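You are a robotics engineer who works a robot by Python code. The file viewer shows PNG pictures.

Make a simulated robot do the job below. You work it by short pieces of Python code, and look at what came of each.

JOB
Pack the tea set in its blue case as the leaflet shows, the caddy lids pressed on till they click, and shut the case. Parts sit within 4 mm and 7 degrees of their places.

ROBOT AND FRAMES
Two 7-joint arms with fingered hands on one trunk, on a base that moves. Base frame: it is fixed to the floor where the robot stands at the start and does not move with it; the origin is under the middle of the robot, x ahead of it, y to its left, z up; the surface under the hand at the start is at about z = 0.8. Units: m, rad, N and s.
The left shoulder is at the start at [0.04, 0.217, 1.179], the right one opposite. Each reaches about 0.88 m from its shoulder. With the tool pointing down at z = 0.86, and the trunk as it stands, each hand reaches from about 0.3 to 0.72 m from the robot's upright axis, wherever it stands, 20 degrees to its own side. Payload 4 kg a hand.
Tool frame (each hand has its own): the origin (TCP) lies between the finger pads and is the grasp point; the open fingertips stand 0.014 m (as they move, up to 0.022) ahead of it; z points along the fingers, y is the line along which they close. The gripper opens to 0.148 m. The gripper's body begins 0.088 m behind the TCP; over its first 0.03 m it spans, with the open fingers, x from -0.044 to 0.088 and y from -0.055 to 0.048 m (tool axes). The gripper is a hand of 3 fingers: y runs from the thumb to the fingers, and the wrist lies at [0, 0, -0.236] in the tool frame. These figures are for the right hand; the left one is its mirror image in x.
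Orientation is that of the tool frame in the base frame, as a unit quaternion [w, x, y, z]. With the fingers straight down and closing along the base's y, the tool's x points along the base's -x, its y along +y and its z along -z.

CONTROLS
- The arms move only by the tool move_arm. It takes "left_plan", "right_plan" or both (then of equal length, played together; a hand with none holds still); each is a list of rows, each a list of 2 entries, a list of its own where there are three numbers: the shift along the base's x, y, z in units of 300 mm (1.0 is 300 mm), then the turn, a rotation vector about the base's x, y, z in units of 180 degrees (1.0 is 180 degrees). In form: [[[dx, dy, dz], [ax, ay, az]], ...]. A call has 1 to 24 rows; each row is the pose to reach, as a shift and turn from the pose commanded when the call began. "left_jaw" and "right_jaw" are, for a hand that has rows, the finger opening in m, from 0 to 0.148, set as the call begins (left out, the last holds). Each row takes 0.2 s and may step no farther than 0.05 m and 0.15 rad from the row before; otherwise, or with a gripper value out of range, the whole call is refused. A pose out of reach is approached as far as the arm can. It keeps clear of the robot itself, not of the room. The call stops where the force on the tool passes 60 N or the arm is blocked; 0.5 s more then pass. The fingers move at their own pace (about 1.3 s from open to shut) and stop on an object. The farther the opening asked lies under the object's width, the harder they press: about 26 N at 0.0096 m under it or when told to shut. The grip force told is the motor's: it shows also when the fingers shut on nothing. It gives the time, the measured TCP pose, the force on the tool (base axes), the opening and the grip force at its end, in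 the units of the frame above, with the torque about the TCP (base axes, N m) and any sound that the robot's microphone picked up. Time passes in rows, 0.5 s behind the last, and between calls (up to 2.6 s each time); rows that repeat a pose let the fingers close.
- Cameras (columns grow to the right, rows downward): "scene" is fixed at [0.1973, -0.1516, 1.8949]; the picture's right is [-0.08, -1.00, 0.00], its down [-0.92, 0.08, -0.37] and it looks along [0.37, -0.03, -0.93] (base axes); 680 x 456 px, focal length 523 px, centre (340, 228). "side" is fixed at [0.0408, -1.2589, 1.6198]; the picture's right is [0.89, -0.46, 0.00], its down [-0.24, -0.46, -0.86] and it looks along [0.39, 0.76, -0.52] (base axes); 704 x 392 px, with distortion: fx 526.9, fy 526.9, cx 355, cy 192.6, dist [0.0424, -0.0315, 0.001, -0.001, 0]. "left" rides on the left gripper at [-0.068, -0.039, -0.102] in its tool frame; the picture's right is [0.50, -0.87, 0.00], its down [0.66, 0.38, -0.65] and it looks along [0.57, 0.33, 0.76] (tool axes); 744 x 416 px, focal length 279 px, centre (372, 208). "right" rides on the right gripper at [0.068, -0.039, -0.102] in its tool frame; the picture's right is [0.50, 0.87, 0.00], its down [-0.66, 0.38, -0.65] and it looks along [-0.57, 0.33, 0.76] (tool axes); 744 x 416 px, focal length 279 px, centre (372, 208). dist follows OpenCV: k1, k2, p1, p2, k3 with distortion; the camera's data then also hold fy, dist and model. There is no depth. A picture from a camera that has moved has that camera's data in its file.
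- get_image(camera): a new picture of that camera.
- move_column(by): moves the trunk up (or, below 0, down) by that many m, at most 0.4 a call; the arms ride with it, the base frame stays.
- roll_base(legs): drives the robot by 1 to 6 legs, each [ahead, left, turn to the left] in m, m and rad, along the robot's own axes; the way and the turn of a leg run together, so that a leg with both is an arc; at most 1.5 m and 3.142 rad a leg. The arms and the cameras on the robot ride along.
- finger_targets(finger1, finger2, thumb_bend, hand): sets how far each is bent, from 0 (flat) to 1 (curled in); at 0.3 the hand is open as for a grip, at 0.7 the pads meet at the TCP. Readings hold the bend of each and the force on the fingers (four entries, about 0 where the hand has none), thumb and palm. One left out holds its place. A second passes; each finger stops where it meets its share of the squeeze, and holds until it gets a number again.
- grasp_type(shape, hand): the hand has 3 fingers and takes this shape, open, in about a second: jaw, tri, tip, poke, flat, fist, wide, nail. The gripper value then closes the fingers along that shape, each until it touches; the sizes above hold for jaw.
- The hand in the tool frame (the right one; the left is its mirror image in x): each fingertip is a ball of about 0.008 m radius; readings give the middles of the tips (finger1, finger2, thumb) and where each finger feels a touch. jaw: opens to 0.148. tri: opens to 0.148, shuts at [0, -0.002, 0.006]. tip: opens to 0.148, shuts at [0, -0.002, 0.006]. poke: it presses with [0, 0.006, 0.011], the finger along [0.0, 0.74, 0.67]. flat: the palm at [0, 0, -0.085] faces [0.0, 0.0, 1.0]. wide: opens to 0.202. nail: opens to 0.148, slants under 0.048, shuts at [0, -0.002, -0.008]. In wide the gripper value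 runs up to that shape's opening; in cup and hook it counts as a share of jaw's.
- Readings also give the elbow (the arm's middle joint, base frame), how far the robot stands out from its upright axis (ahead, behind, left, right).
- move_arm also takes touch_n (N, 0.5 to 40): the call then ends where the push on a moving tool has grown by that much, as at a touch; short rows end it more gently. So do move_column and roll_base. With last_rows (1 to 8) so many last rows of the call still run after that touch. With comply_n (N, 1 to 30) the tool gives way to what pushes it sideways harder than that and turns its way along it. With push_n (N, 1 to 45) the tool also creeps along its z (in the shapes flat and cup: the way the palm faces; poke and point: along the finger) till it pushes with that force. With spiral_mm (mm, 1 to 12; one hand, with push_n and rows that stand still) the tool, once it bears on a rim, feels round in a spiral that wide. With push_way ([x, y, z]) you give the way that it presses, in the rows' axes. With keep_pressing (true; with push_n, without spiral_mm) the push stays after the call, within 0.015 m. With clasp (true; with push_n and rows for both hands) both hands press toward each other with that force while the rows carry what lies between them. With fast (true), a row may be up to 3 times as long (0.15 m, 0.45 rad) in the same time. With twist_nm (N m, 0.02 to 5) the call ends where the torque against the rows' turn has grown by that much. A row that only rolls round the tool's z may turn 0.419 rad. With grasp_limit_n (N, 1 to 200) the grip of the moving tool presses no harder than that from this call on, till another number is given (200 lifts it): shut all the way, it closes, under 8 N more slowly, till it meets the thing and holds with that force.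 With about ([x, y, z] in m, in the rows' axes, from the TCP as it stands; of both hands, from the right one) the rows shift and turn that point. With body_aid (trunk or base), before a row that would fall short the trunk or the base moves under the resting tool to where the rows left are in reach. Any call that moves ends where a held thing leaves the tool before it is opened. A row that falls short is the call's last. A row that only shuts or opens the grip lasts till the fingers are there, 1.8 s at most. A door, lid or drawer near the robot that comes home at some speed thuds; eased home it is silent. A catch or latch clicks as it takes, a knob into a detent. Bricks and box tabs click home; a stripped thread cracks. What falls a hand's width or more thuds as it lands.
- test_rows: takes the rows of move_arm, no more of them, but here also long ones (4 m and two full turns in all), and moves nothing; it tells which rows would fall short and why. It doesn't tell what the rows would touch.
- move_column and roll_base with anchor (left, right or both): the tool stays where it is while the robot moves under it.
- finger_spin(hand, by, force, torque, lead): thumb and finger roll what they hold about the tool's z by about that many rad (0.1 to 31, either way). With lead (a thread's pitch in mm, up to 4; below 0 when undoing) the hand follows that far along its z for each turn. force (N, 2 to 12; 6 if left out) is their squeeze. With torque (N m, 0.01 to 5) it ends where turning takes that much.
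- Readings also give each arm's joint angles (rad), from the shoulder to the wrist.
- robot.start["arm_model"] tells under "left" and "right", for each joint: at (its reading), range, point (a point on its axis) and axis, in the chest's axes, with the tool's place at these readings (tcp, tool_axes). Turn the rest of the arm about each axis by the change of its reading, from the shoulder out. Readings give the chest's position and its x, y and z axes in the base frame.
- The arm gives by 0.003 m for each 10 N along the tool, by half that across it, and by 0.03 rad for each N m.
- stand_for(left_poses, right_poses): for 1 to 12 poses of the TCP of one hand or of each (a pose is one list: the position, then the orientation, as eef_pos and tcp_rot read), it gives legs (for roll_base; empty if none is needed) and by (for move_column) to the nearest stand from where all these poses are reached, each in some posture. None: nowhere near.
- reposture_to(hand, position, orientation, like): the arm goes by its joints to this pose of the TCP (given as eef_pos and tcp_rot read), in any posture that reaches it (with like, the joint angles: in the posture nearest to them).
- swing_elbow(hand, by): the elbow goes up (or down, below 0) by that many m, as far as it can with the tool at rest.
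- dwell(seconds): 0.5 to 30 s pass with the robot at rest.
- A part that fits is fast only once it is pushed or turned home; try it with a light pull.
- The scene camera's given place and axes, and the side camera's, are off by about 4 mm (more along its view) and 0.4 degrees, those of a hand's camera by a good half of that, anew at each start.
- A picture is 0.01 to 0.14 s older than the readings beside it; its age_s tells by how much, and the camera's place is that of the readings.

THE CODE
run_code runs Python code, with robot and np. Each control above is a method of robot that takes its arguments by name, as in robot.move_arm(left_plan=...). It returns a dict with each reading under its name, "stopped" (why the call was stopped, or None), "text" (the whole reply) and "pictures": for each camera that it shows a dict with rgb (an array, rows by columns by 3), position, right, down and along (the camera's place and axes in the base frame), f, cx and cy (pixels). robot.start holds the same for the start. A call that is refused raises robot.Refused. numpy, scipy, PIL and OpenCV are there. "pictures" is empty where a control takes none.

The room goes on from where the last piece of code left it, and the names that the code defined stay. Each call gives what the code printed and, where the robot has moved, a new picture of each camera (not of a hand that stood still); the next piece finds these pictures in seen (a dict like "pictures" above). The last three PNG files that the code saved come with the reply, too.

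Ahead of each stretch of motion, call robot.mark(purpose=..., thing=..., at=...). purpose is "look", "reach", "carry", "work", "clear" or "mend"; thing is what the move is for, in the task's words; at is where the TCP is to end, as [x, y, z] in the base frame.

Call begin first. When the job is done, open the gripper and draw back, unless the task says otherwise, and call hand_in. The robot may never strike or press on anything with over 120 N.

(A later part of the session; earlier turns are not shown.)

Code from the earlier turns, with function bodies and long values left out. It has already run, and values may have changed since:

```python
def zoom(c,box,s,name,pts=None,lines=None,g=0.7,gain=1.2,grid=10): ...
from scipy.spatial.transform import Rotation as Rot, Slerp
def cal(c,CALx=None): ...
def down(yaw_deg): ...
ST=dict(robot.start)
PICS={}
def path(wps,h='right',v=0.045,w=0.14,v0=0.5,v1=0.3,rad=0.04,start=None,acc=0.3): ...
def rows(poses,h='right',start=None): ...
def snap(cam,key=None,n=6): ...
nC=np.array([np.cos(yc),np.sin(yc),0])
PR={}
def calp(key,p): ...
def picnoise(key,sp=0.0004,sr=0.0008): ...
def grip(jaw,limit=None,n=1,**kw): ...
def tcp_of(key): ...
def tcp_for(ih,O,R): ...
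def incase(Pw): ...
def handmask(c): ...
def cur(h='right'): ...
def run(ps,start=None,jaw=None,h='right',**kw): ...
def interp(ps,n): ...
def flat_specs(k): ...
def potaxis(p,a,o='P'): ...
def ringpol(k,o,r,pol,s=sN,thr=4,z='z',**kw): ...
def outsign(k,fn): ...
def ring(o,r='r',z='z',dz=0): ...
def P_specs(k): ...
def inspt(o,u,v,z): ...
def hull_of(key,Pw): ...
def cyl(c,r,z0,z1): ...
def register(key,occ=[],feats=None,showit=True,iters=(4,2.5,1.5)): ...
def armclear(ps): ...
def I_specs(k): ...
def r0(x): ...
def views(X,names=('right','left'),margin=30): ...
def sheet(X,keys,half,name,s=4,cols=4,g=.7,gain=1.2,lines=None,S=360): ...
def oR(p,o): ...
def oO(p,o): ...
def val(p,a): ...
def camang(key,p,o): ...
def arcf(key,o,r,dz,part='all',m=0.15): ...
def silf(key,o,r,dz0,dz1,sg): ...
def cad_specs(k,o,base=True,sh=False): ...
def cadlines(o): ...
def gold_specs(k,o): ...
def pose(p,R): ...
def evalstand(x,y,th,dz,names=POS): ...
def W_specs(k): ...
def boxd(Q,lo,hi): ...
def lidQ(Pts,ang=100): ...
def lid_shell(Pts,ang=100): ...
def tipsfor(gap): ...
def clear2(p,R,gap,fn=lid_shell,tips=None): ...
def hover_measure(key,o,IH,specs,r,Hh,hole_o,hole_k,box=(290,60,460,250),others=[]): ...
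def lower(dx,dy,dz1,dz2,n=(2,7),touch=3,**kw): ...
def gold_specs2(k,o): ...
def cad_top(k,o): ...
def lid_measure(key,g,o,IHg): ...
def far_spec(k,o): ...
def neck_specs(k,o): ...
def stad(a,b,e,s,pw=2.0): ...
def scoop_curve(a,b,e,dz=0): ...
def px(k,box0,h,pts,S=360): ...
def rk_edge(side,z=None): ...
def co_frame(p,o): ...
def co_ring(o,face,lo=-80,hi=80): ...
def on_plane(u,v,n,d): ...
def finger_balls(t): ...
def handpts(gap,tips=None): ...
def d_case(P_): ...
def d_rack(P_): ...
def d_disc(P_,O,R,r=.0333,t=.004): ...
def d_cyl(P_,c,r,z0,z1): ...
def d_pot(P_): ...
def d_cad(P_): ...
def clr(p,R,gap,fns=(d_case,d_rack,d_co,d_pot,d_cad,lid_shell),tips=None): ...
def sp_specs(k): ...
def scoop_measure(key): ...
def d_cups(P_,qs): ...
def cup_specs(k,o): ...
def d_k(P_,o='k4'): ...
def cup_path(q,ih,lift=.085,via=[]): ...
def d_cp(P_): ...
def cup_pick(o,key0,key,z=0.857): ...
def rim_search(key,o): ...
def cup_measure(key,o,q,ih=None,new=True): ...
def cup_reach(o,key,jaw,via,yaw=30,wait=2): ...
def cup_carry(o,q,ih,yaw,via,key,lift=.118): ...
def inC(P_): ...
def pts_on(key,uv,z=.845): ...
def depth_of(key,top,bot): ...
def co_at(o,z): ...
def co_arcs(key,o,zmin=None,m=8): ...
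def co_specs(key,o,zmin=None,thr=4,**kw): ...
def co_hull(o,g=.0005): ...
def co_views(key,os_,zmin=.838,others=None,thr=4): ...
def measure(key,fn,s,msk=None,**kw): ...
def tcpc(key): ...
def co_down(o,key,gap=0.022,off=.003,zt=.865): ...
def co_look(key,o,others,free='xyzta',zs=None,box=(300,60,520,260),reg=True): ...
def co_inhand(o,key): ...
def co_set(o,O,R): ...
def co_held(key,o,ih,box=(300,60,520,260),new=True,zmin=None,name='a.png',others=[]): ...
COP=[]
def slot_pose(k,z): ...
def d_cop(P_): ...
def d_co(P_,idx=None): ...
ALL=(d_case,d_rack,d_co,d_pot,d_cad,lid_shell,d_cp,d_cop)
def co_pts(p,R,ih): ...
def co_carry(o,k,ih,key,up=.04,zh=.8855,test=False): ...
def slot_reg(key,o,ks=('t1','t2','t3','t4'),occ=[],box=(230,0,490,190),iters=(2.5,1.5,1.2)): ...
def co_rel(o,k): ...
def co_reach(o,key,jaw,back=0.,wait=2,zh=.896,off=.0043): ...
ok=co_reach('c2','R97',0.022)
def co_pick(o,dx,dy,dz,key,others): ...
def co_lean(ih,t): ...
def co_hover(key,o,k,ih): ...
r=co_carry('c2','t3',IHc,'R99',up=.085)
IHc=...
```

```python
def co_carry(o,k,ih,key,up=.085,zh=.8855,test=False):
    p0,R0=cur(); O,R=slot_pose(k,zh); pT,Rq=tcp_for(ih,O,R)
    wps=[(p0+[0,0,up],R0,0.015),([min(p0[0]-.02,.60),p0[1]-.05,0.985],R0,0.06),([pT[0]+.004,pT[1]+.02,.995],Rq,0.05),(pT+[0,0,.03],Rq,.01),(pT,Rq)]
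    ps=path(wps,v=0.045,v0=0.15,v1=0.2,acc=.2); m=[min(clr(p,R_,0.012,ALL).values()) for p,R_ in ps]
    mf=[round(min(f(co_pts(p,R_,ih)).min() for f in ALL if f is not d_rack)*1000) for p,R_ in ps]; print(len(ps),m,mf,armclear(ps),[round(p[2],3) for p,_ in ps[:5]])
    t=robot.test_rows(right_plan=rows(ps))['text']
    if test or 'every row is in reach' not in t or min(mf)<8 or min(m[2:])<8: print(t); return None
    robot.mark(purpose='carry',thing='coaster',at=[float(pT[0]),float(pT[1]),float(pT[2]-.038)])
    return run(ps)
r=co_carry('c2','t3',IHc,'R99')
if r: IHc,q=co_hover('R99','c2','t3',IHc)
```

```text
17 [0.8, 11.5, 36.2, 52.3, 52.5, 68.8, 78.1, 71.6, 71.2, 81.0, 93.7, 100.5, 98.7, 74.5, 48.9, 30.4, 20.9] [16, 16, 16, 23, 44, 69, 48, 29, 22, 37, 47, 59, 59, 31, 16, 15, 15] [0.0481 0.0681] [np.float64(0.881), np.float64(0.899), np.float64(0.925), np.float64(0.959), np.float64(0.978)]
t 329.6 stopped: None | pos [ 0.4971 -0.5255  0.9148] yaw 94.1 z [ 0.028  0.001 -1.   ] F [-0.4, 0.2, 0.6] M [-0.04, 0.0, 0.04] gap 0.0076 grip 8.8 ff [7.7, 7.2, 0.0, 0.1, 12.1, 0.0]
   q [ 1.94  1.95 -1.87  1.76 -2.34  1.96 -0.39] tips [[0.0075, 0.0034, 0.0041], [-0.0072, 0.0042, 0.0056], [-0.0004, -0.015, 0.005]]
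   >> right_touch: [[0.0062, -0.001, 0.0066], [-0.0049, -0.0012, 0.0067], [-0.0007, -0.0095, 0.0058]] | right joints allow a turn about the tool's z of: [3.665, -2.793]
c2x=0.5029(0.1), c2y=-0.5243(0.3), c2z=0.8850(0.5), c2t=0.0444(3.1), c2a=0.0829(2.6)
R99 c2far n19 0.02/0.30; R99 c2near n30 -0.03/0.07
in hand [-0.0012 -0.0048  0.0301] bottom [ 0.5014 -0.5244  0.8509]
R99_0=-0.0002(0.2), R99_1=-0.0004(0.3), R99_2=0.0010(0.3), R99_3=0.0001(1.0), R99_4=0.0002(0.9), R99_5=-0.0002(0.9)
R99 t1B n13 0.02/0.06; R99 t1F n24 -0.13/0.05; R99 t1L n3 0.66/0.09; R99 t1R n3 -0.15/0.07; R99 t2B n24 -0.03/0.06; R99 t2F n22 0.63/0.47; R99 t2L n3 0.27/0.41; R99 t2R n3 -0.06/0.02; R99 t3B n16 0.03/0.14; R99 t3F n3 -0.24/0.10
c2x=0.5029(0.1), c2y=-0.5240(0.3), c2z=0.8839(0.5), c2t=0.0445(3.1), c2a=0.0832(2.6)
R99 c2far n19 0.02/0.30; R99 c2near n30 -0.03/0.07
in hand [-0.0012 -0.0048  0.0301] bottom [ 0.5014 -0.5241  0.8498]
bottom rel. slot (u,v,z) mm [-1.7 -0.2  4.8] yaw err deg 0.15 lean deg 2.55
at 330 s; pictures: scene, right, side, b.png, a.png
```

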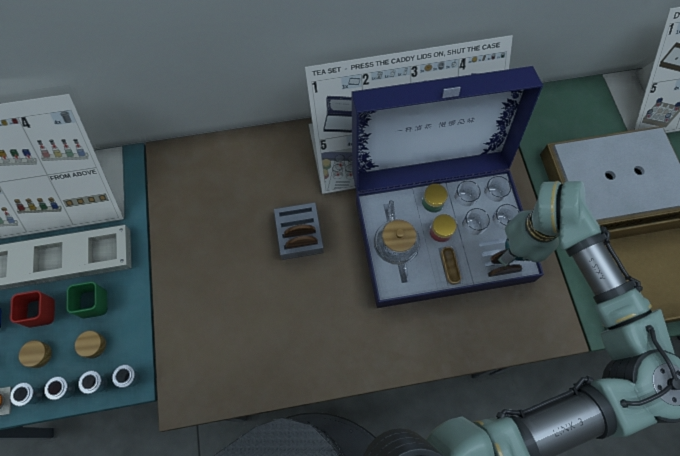

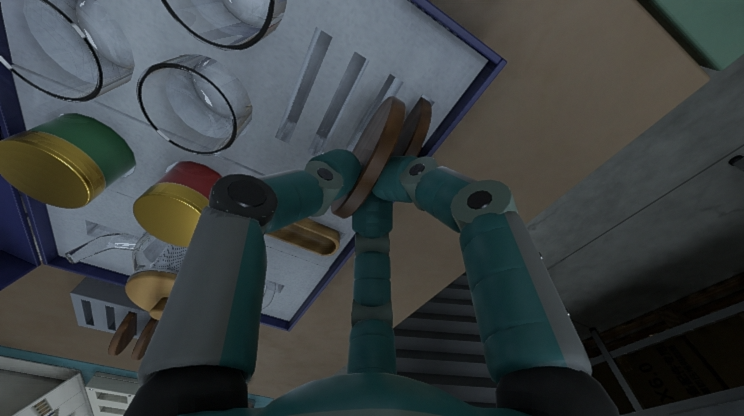

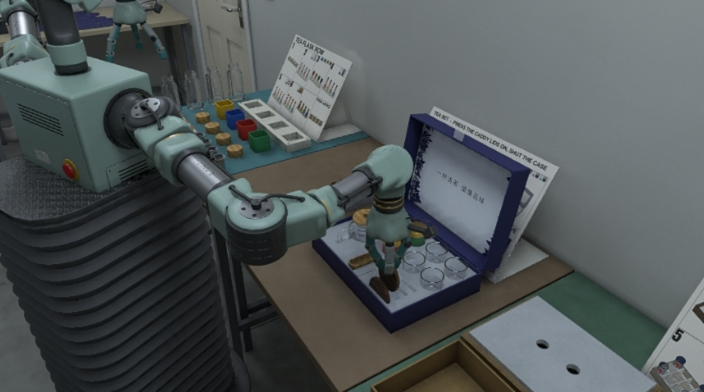

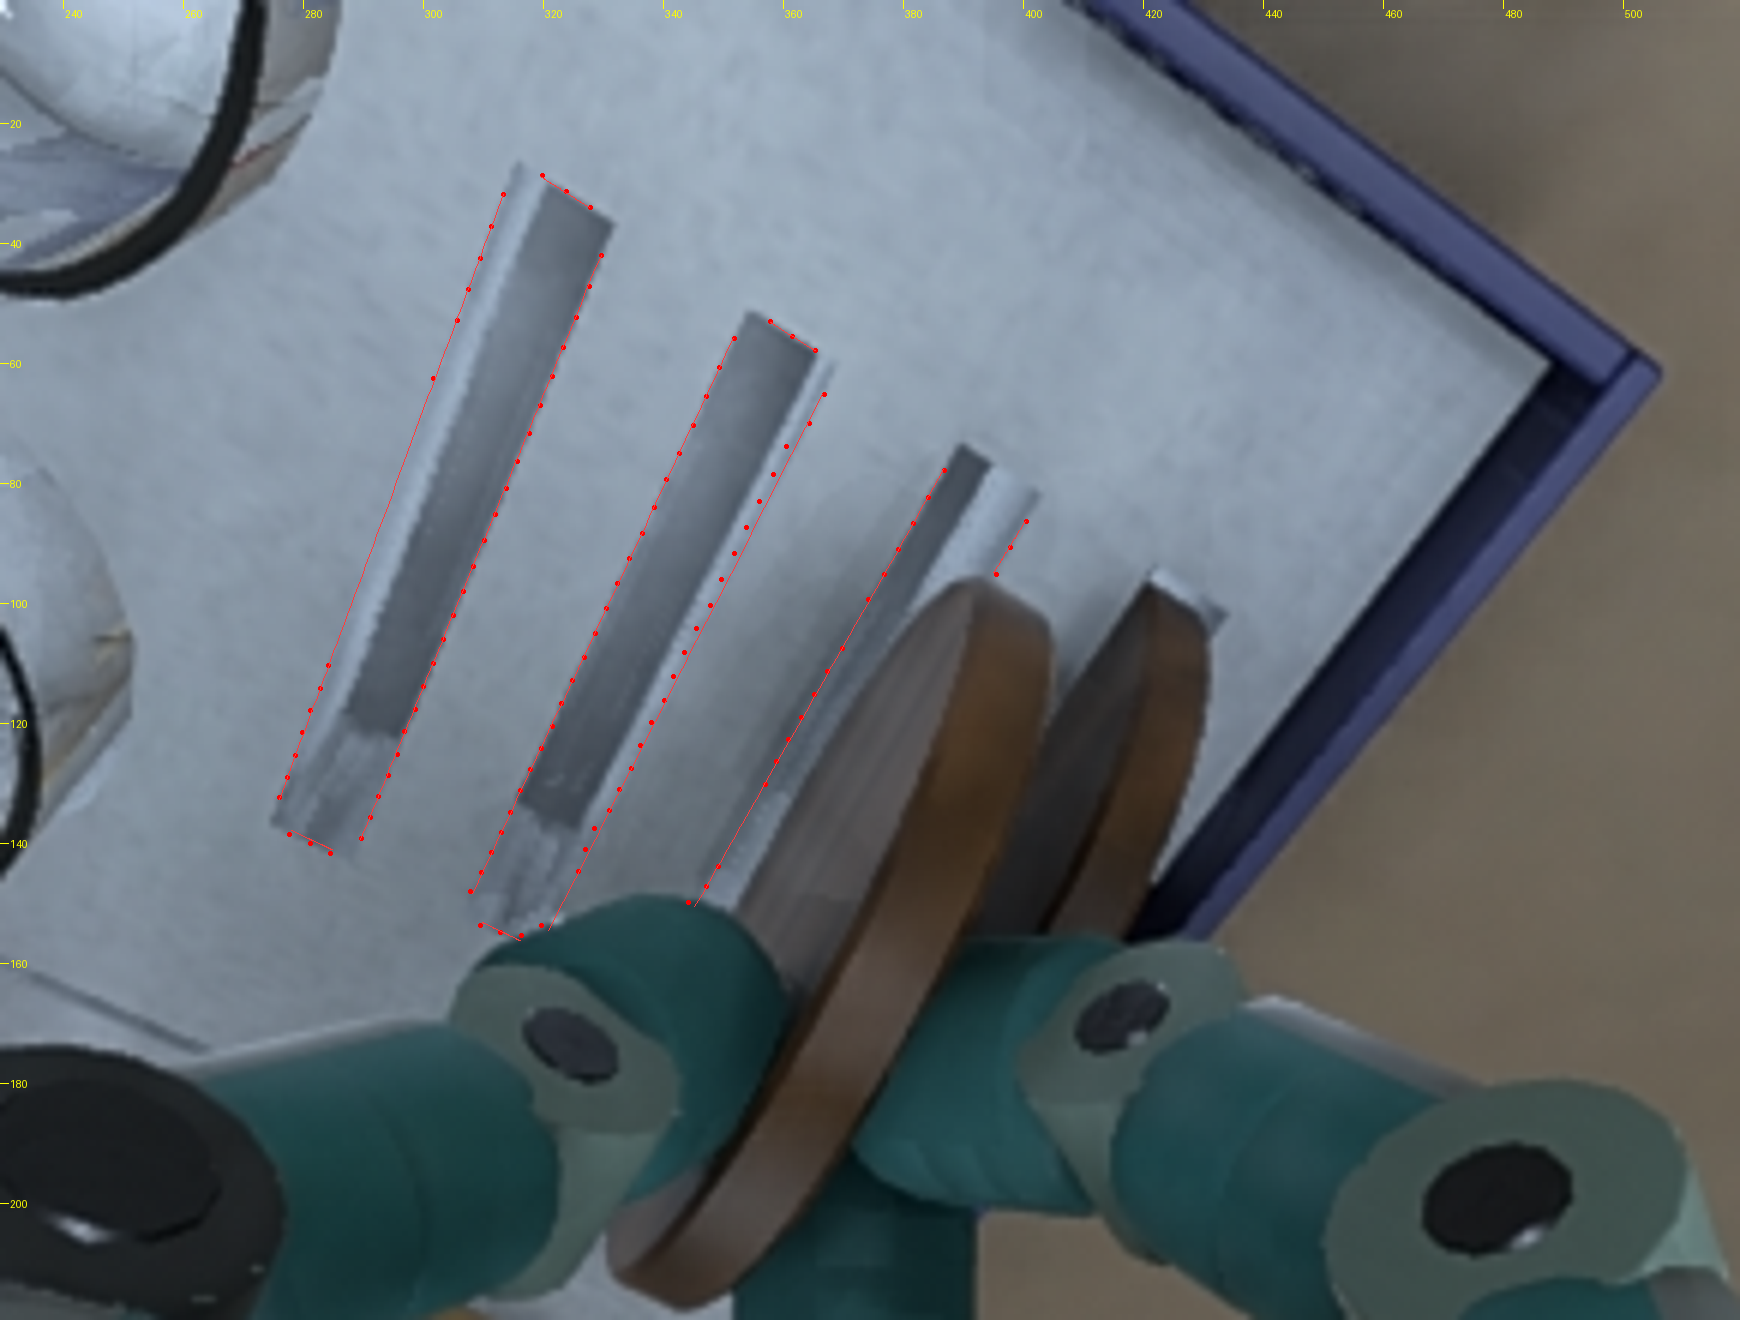

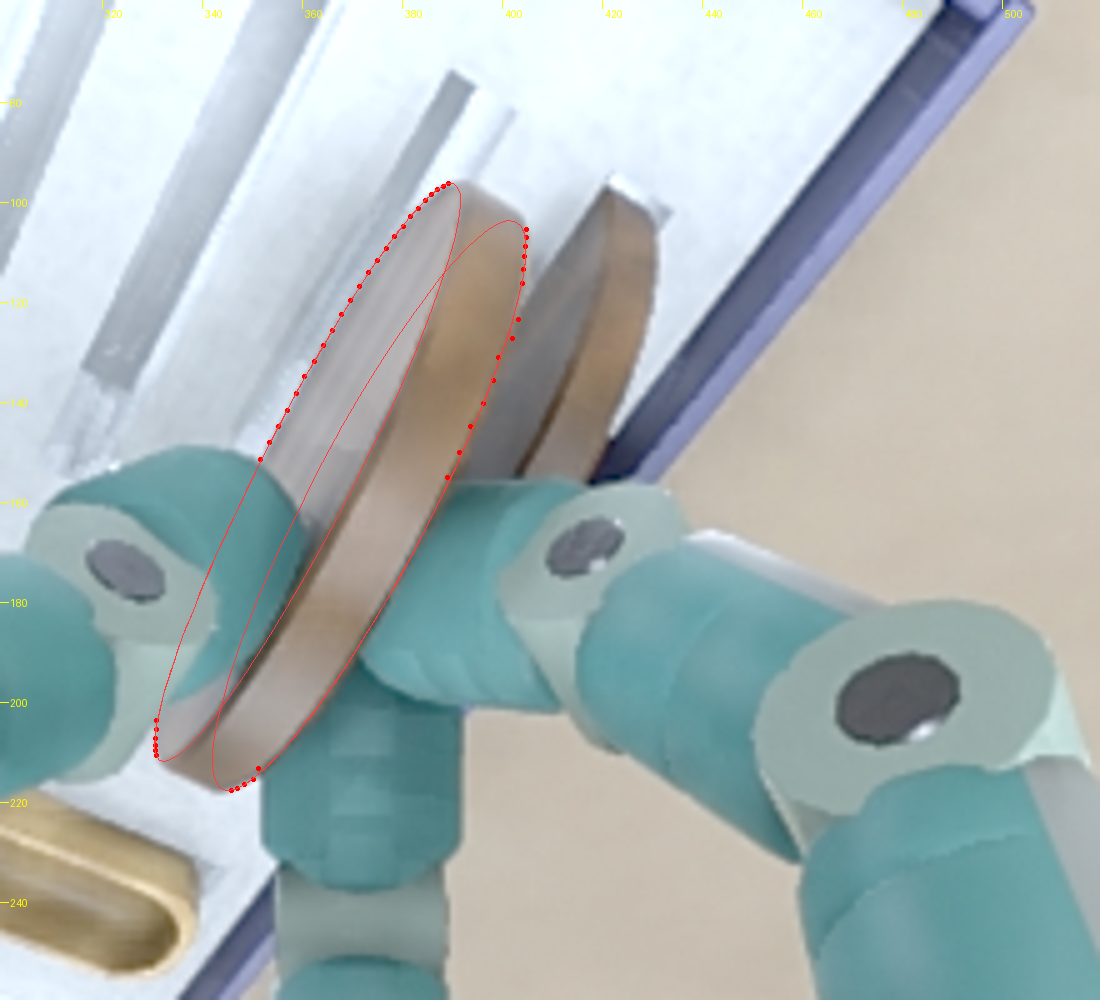

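```python
def co_insert(o,k,key,ih,key2,u=.0003,lean=.008,zb=.8145,touch=2):
    pt,Rt=tcp_of(key); pt=pt+calp(key,PR)['position']-cal(PICS[key])['position']; p0,R0=cur()
    S,Rs=slot_pose(k,0); Rc=Rs*Rot.from_euler('y',lean); O,R=co_frame(PR,o); b=O[2]-PR['coR']
    def tp(zb_):
        B=S+nC*u+[0,0,zb_]; pT,RT=tcp_for(ih,B+Rc.apply([0,0,PR['coR']]),Rc); return p0+pT-pt,RT*Rt.inv()*R0
    K=[(p0,R0),tp(b-.002),tp(.841),tp(zb)]; print([(p-p0).round(4) for p,_ in K[1:]],(K[1][1]*R0.inv()).as_rotvec())
    r=run(interp(K,[2,2,5]),touch_n=touch)
    c=snap('right',key2,8); picnoise(key2,0.0008,0.001); PICS[key2]['mask']=handmask(c)
    pt,Rt=tcp_of(key2); co_set(o,pt+Rt.apply(ih[0]),Rt*ih[1]); oc=[q for q,_ in COP]
    ks=[t for t in('t1','t2','t3','t4') if t not in [s for _,s in COP]+[k]]
    if ks: slot_reg(key2,o,ks=ks,occ=oc,box=(230,0,520,240))
    ih=co_held(key2,o,ih,new=False,zmin=.847,others=oc); co_rel(o,k); return r,ih
r,ih2=co_insert('c2','t3','R99',IHc,'R100')
```

```text
[array([-0.0003,  0.0002, -0.0022]), array([-0.0003,  0.0002, -0.009 ]), array([-0.0003,  0.0002, -0.0355])] [ 0.003  -0.0363 -0.0027]
t 331.9 stopped: None | pos [ 0.4985 -0.5247  0.8809] yaw 94.1 z [ 0.066  0.007 -0.998] F [0.9, 1.0, 0.5] M [-0.04, 0.03, 0.0] gap 0.0077 grip 8.7 ff [8.0, 8.2, 0.1, 0.0, 12.5, 0.0]
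   q [ 2.02  2.   -2.01  1.77 -2.35  1.83 -0.34] tips [[0.0075, 0.0034, 0.0041], [-0.0056, 0.004, 0.0053], [-0.0002, -0.0147, 0.0069]]
   >> right_touch: [[0.0056, -0.0011, 0.0057], [-0.0054, 0.0003, 0.0038], [0.0002, -0.0099, 0.006]] | right joints allow a turn about the tool's z of: [3.665, -2.793]
R100_0=0.0009(0.2), R100_1=-0.0001(0.2), R100_2=-0.0013(0.2), R100_3=-0.0005(0.9), R100_4=0.0007(0.9), R100_5=-0.0007(0.9)
R100 t1B n19 0.27/0.09; R100 t1F n23 -0.13/0.07; R100 t1R n2 0.03/0.02; R100 t2B n18 -0.25/0.17; R100 t2F n13 -0.01/0.24; R100 t2R n3 0.05/0.01; R100 coF n26 0.32/0.06
c2x=0.5034(0.5), c2y=-0.5251(0.7), c2z=0.8493(0.8), c2t=-0.0034(12.2), c2a=0.0749(3.9)
R100 c2far n19 0.02/0.12; R100 c2n1 n5 0.01/0.02
in hand [-0.0004 -0.0045  0.0322] bottom [ 0.5035 -0.5251  0.8152]
bottom rel. slot (u,v,z) mm [  0.3  -1.4 -29.8] yaw err deg -0.32 lean deg -0.20
at 332 s; pictures: scene, right, side, b.png, a.png
```

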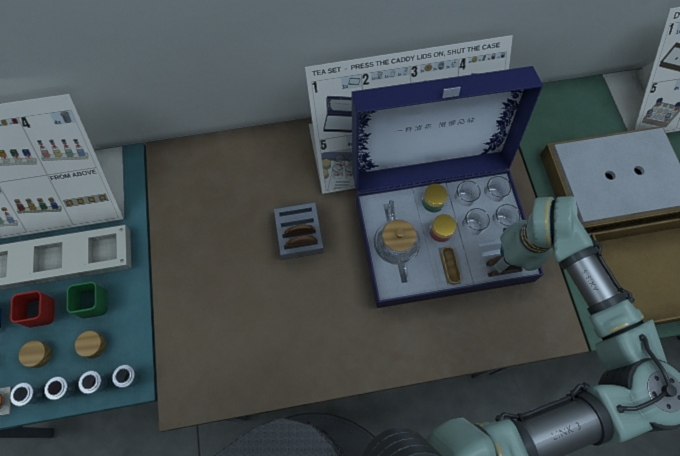

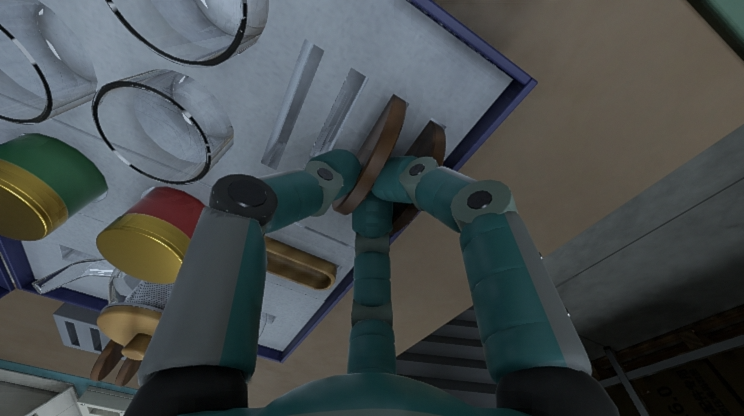

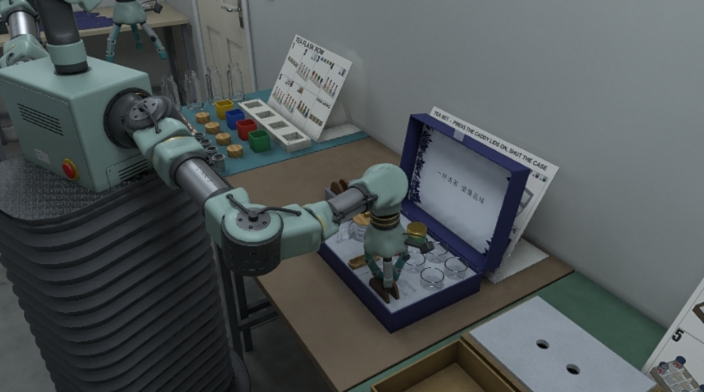

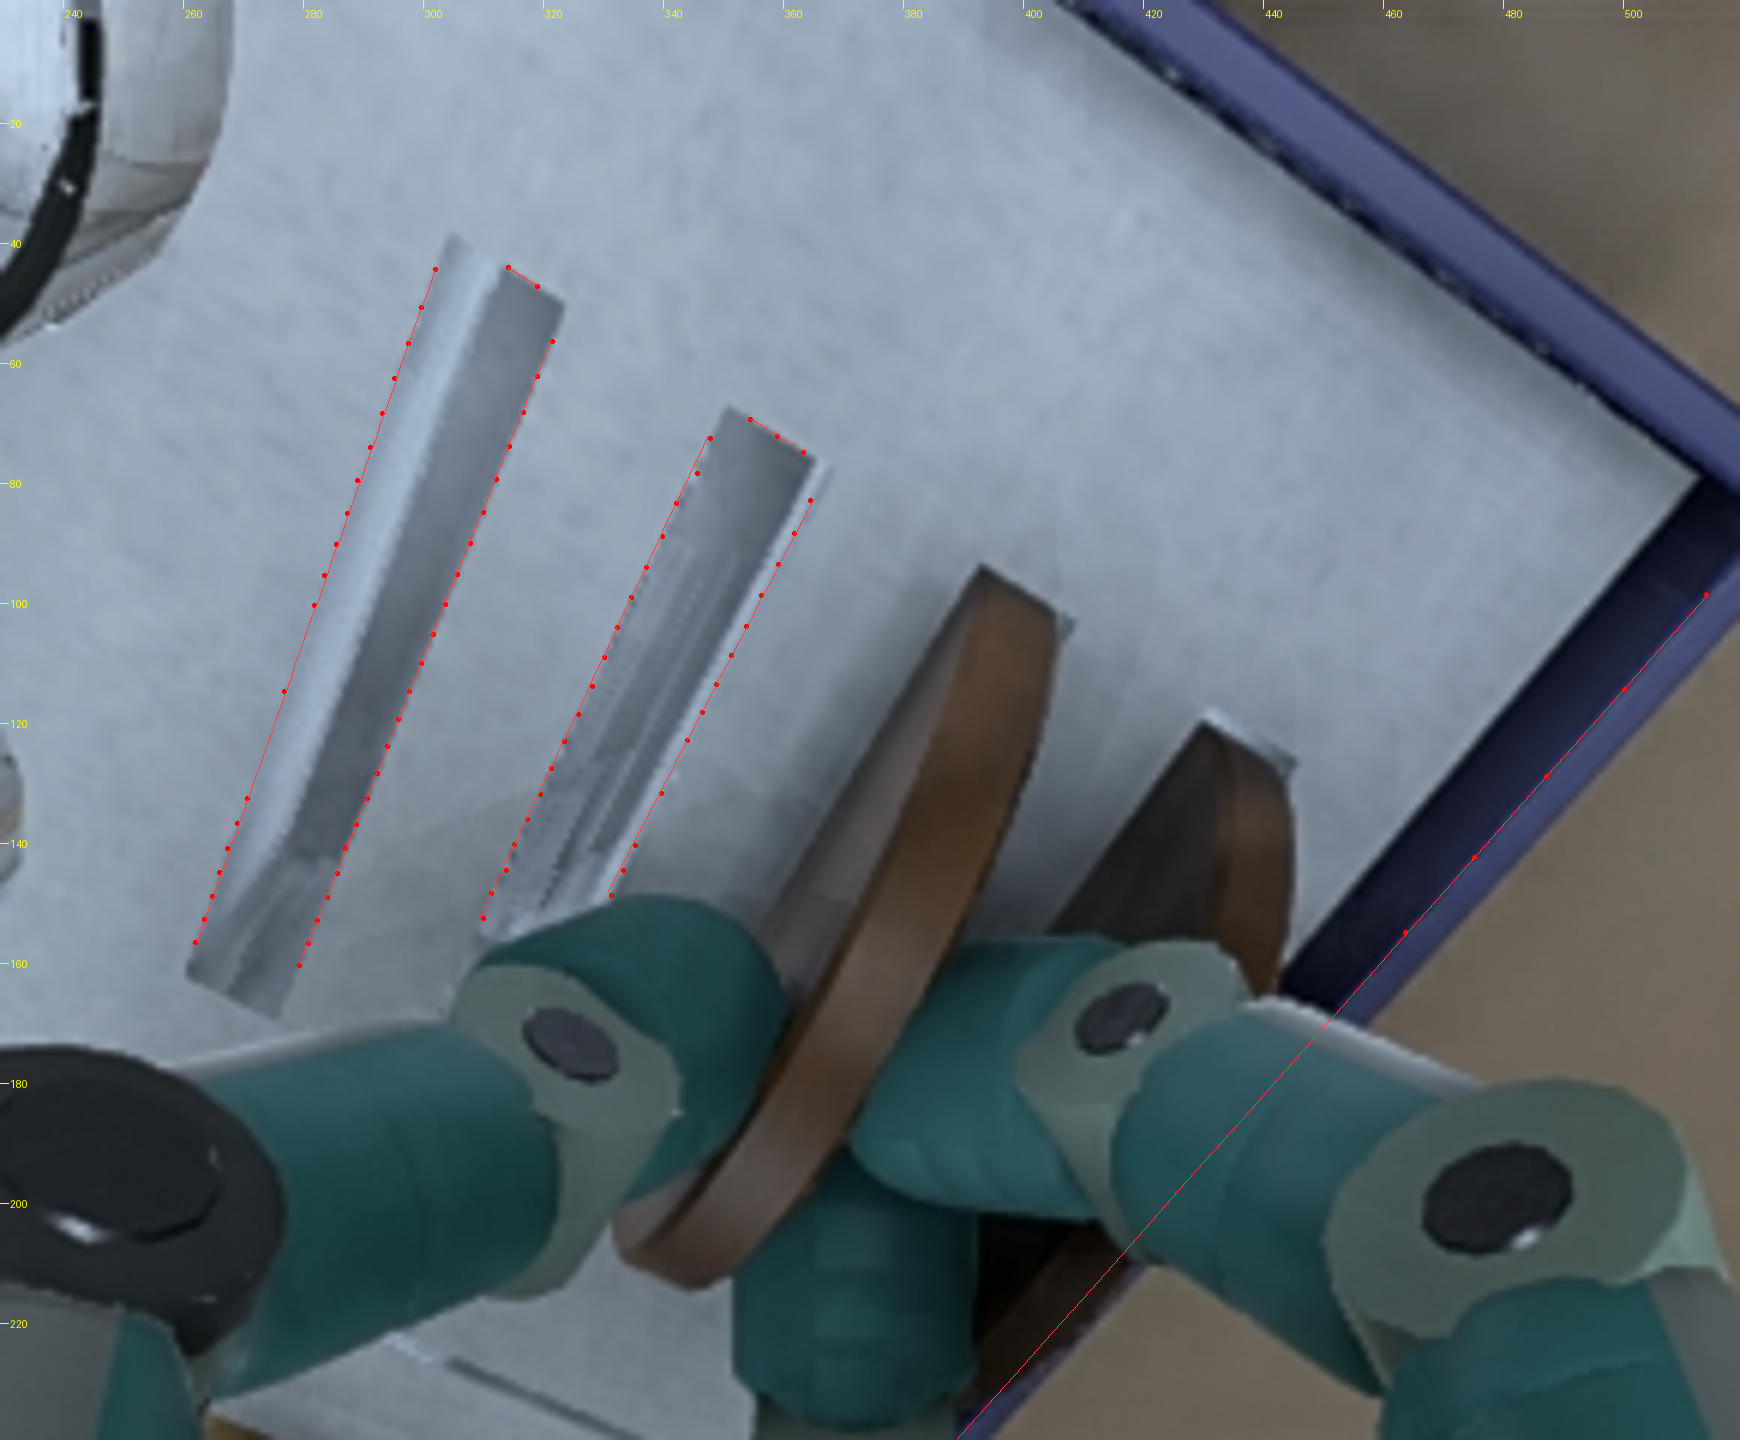

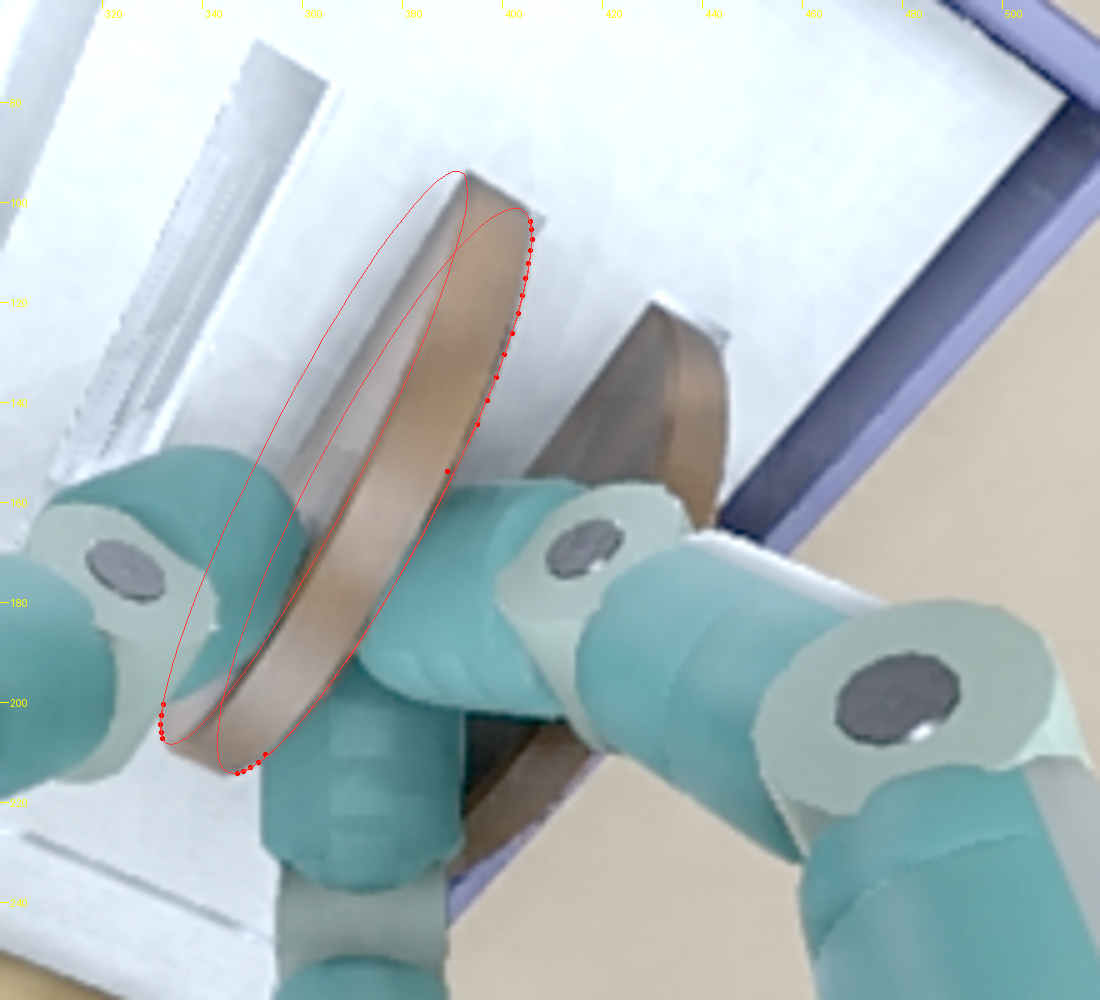

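```python
COP.append(('c2','t3'))
ok=co_reach('c1','R101',0.020,back=.0025,off=.0047)
co_set('c2',*slot_pose('t3',.8472))
if ok:
    pt,Rt=co_look('R101','c1',['c0'])
    s=snap('side','D101',6); zoom(s,(340,230,480,330),8,'b.png')
    O,R=co_frame(PR,'c0'); print((R.inv().apply(pt+Rt.apply(ST['right_fingertips'])-O)*1000).round(1))
```

```text
17 [-2.6, -2.0, 1.5, 22.3, 46.9, 59.9, 53.3, 55.3, 38.3, 35.5, 45.9, 62.0, 69.1, 59.6, 37.9, 17.0, 8.1] [0.0568 0.0879]
t 335.9 stopped: None | pos [ 0.6031 -0.1065  0.8951] yaw 95.7 z [ 0.002 -0.004 -1.   ] F [0.2, 0.3, -0.1] M [-0.05, -0.04, 0.03] gap 0.02 grip 0.0 ff [0.0, 0.0, 0.0, 0.0, 0.0, 0.1]
   q [ 1.7   0.9  -1.94  1.65 -1.97  1.54  0.68] tips [[0.0146, 0.0095, 0.0049], [-0.0165, 0.0088, 0.006], [0.0006, -0.0182, 0.0064]]
   >> right joints allow a turn about the tool's z of: [2.443, -3.665]
R101_0=0.0013(0.2), R101_1=-0.0004(0.2), R101_2=-0.0004(0.7), R101_3=0.0001(1.0), R101_4=0.0004(1.0), R101_5=0.0001(1.0)
R101 c0far n19 0.01/0.12
c1x=0.6083(0.4), c1y=-0.1063(0.4), c1z=0.8417(0.5), c1t=-0.0159(12.4), c1a=0.0918(7.9)
R101 c1far n33 0.01/0.09
tcp [ 0.6028 -0.1069  0.8945] raw [ 0.6035 -0.1057  0.8944] tips in coaster frame [[-14.3, -14.7, 48.2], [-13.7, 16.4, 46.9], [13.3, -0.6, 46.2]]
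[[ 11.1 -15.4  48. ]
 [ 11.7  15.7  46.8]
 [ 38.8  -1.3  46.5]]
at 336 s; pictures: scene, right, side, a.png, b.png
```

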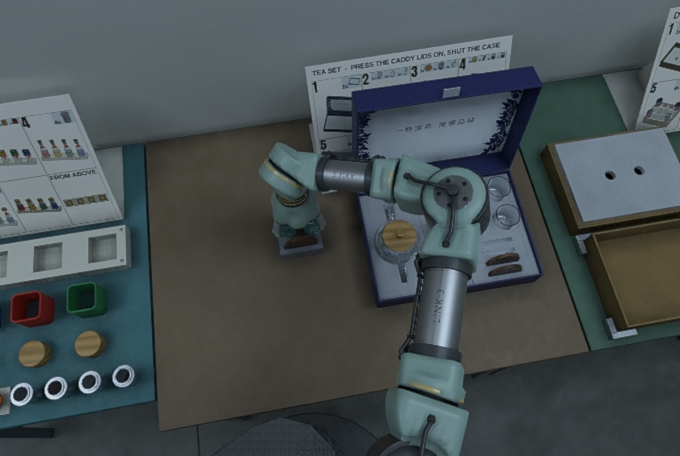

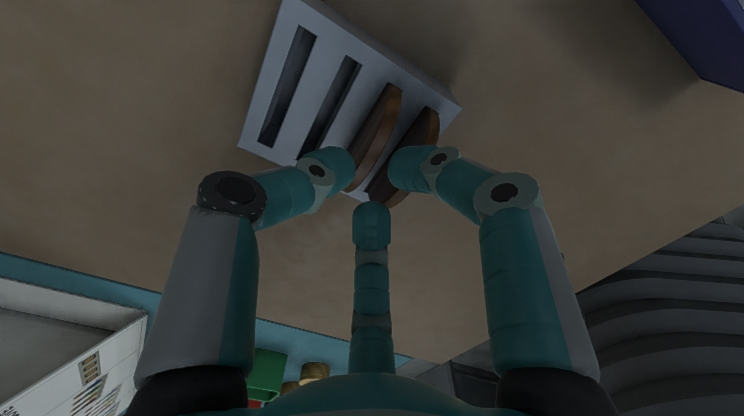

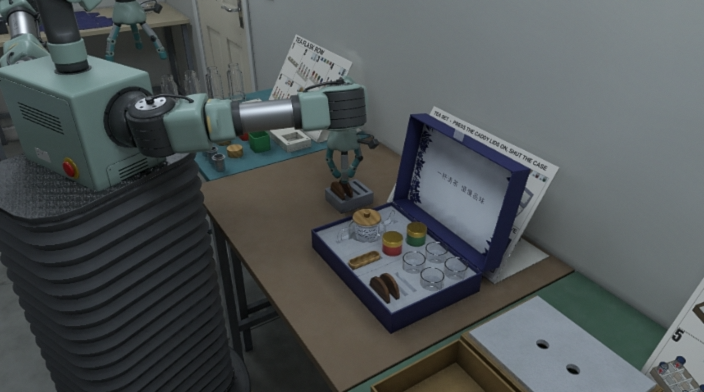

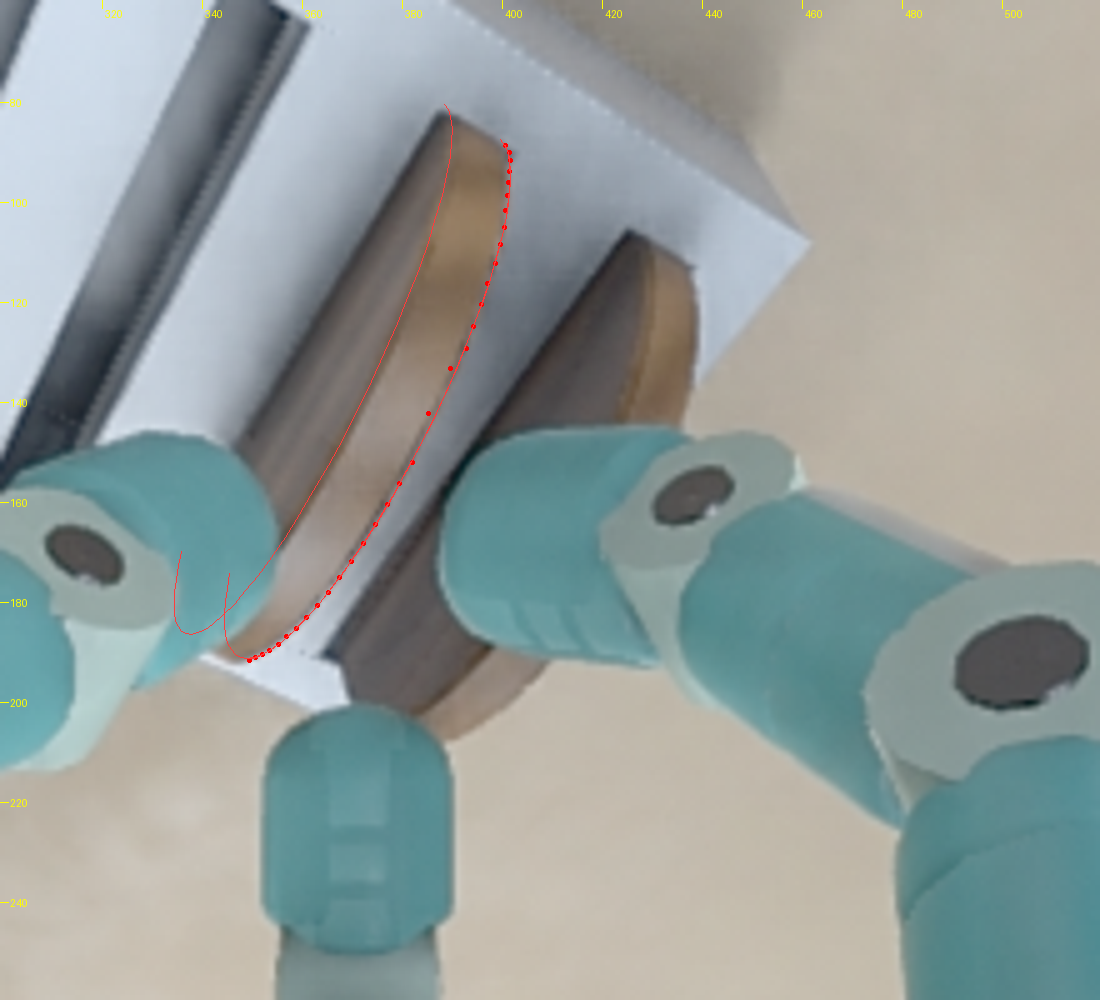

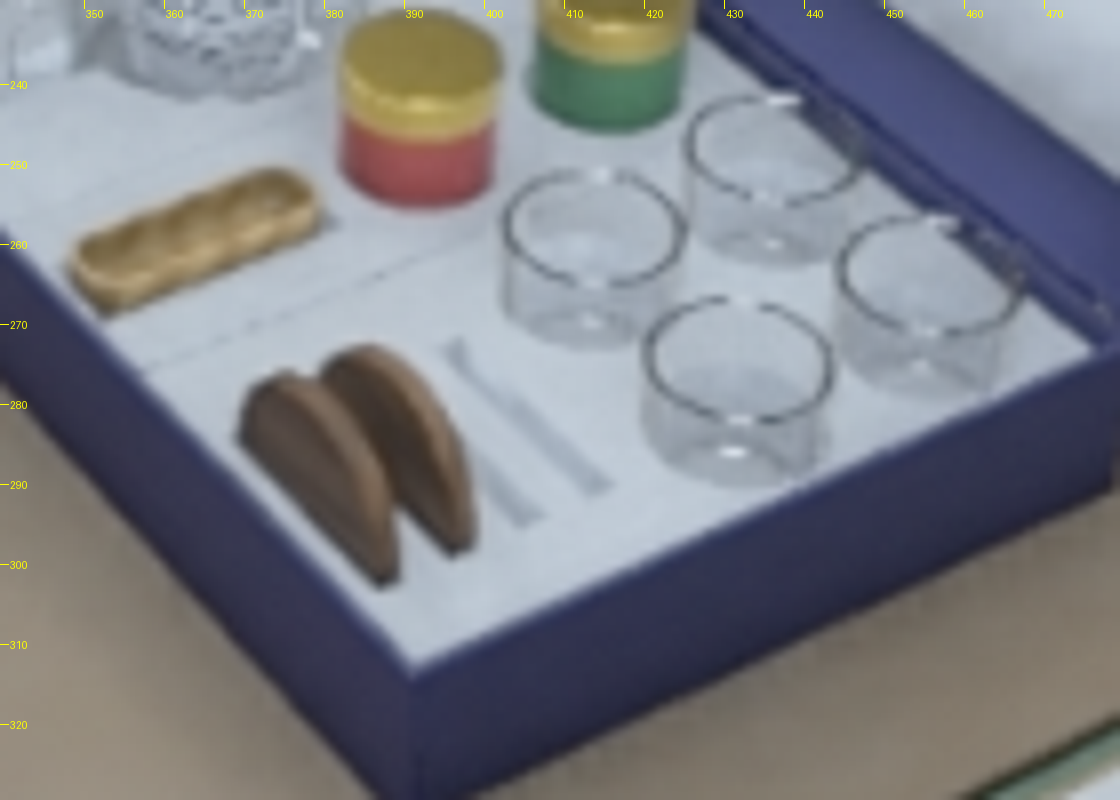

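```python
IHc=co_pick('c1',0.0003,0.0,0.0237,'R102',['c0'])
if IHc is not None:
    RACK=[0]; IHc=co_lean(IHc,0.055)
    r=co_carry('c1','t2',IHc,'R103')
    if r: IHc,q=co_hover('R103','c1','t2',IHc)
```

```text
t 337.7 stopped: None | pos [ 0.6034 -0.105   0.8713] yaw 95.7 z [ 0.002 -0.004 -1.   ] F [-0.7, -0.2, 0.3] M [0.01, 0.01, -0.03] gap 0.02 grip 0.1 ff [0.1, 0.1, 0.0, 0.1, 0.1, 0.0]
   q [ 1.65  0.9  -1.94  1.64 -1.98  1.5   0.7 ] tips [[0.0146, 0.0095, 0.0049], [-0.0165, 0.0088, 0.006], [0.0006, -0.0182, 0.0064]]
   >> right joints allow a turn about the tool's z of: [2.443, -3.665]
moved [ 0.0003  0.0015 -0.0238]
t 339.0 stopped: None | pos [ 0.6036 -0.1053  0.8709] yaw 95.7 z [ 0.002 -0.004 -1.   ] F [1.0, -0.1, 0.5] M [0.0, -0.01, -0.03] gap 0.0101 grip 8.9 ff [5.3, 5.4, 0.0, 0.0, 9.7, 0.1]
   q [ 1.65  0.9  -1.94  1.64 -1.98  1.5   0.7 ] tips [[0.0074, 0.0058, 0.0044], [-0.0077, 0.0057, 0.0042], [-0.0004, -0.0127, 0.0062]]
   >> left_mean force: [-0.22, -0.44, 0.1] | right_mean force: [0.28, -0.19, 0.12] | right_touch: [[0.0049, 0.0009, 0.0032], [-0.0056, 0.001, 0.004], [-0.0007, -0.0085, 0.0062]] | right joints allow a turn about the tool's z of: [2.443, -3.665]
R102_0=0.0000(0.3), R102_1=-0.0012(0.2), R102_2=0.0000(0.7), R102_3=0.0003(1.0), R102_4=-0.0000(1.0), R102_5=0.0001(1.0)
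R102 c0far n19 -0.01/0.19
c1x=0.6074(0.4), c1y=-0.1053(0.4), c1z=0.8417(0.4), c1t=0.0384(12.9), c1a=0.0852(3.4)
R102 c1far n18 0.01/0.22; R102 c1n1 n5 -0.00/0.03
tcp [ 0.6042 -0.1082  0.8711] raw [ 0.6037 -0.1075  0.8719] tips in coaster frame [[-10.0, -10.1, 24.6], [-10.1, 5.0, 24.7], [8.5, -2.2, 23.5]]
[-0.0028 -0.0033  0.0293]
17 [1.4, 10.3, 33.7, 65.8, 68.8, 80.4, 86.0, 71.4, 71.3, 79.9, 93.1, 97.7, 96.8, 72.7, 47.4, 29.3, 20.0] [15, 15, 15, 21, 42, 68, 48, 29, 22, 36, 45, 52, 56, 30, 15, 15, 15] [0.0572 0.0827] [np.float64(0.879), np.float64(0.896), np.float64(0.922), np.float64(0.956), np.float64(0.976)]
t 343.1 stopped: None | pos [ 0.5211 -0.527   0.9151] yaw 94.8 z [ 0.052 -0.002 -0.999] F [-0.2, -0.7, -0.7] M [0.0, 0.01, 0.01] gap 0.0093 grip 8.8 ff [8.0, 8.3, 0.0, 0.0, 10.5, 0.1]
   q [ 2.13  1.93 -1.98  1.69 -2.44  2.03 -0.48] tips [[0.0076, 0.006, 0.0029], [-0.006, 0.0058, 0.0035], [-0.0004, -0.0127, 0.0062]]
   >> right_touch: [[0.0046, 0.002, 0.0053], [-0.0044, 0.0017, 0.0047], [0.0001, -0.0075, 0.0064]] | right joints allow a turn about the tool's z of: [3.665, -2.618]
c1x=0.5258(0.2), c1y=-0.5253(0.3), c1z=0.8837(0.5), c1t=0.0312(3.1), c1a=0.0864(3.1)
R103 c1far n21 0.00/0.38; R103 c1near n29 -0.02/0.05
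in hand [-0.0014 -0.003   0.0309] bottom [ 0.5247 -0.5253  0.8496]
R103_0=0.0011(0.2), R103_1=0.0002(0.3), R103_2=-0.0015(0.4), R103_3=-0.0004(0.9), R103_4=0.0007(0.9), R103_5=-0.0004(0.9)
R103 t1B n24 0.01/0.09; R103 t1F n22 0.04/0.27; R103 t1R n3 0.09/0.05; R103 t2B n9 -0.43/0.19; R103 t2R n3 0.04/0.09; R103 coF n26 0.25/0.05
c1x=0.5252(0.2), c1y=-0.5266(0.3), c1z=0.8849(0.5), c1t=0.0314(3.1), c1a=0.0873(3.1)
R103 c1far n21 0.00/0.38; R103 c1near n29 -0.02/0.04
in hand [-0.0015 -0.0029  0.031 ] bottom [ 0.5241 -0.5267  0.8508]
bottom rel. slot (u,v,z) mm [-2.3 -4.6  5.8] yaw err deg 0.39 lean deg 1.80
at 343 s; pictures: scene, right, side, b.png, a.png
```

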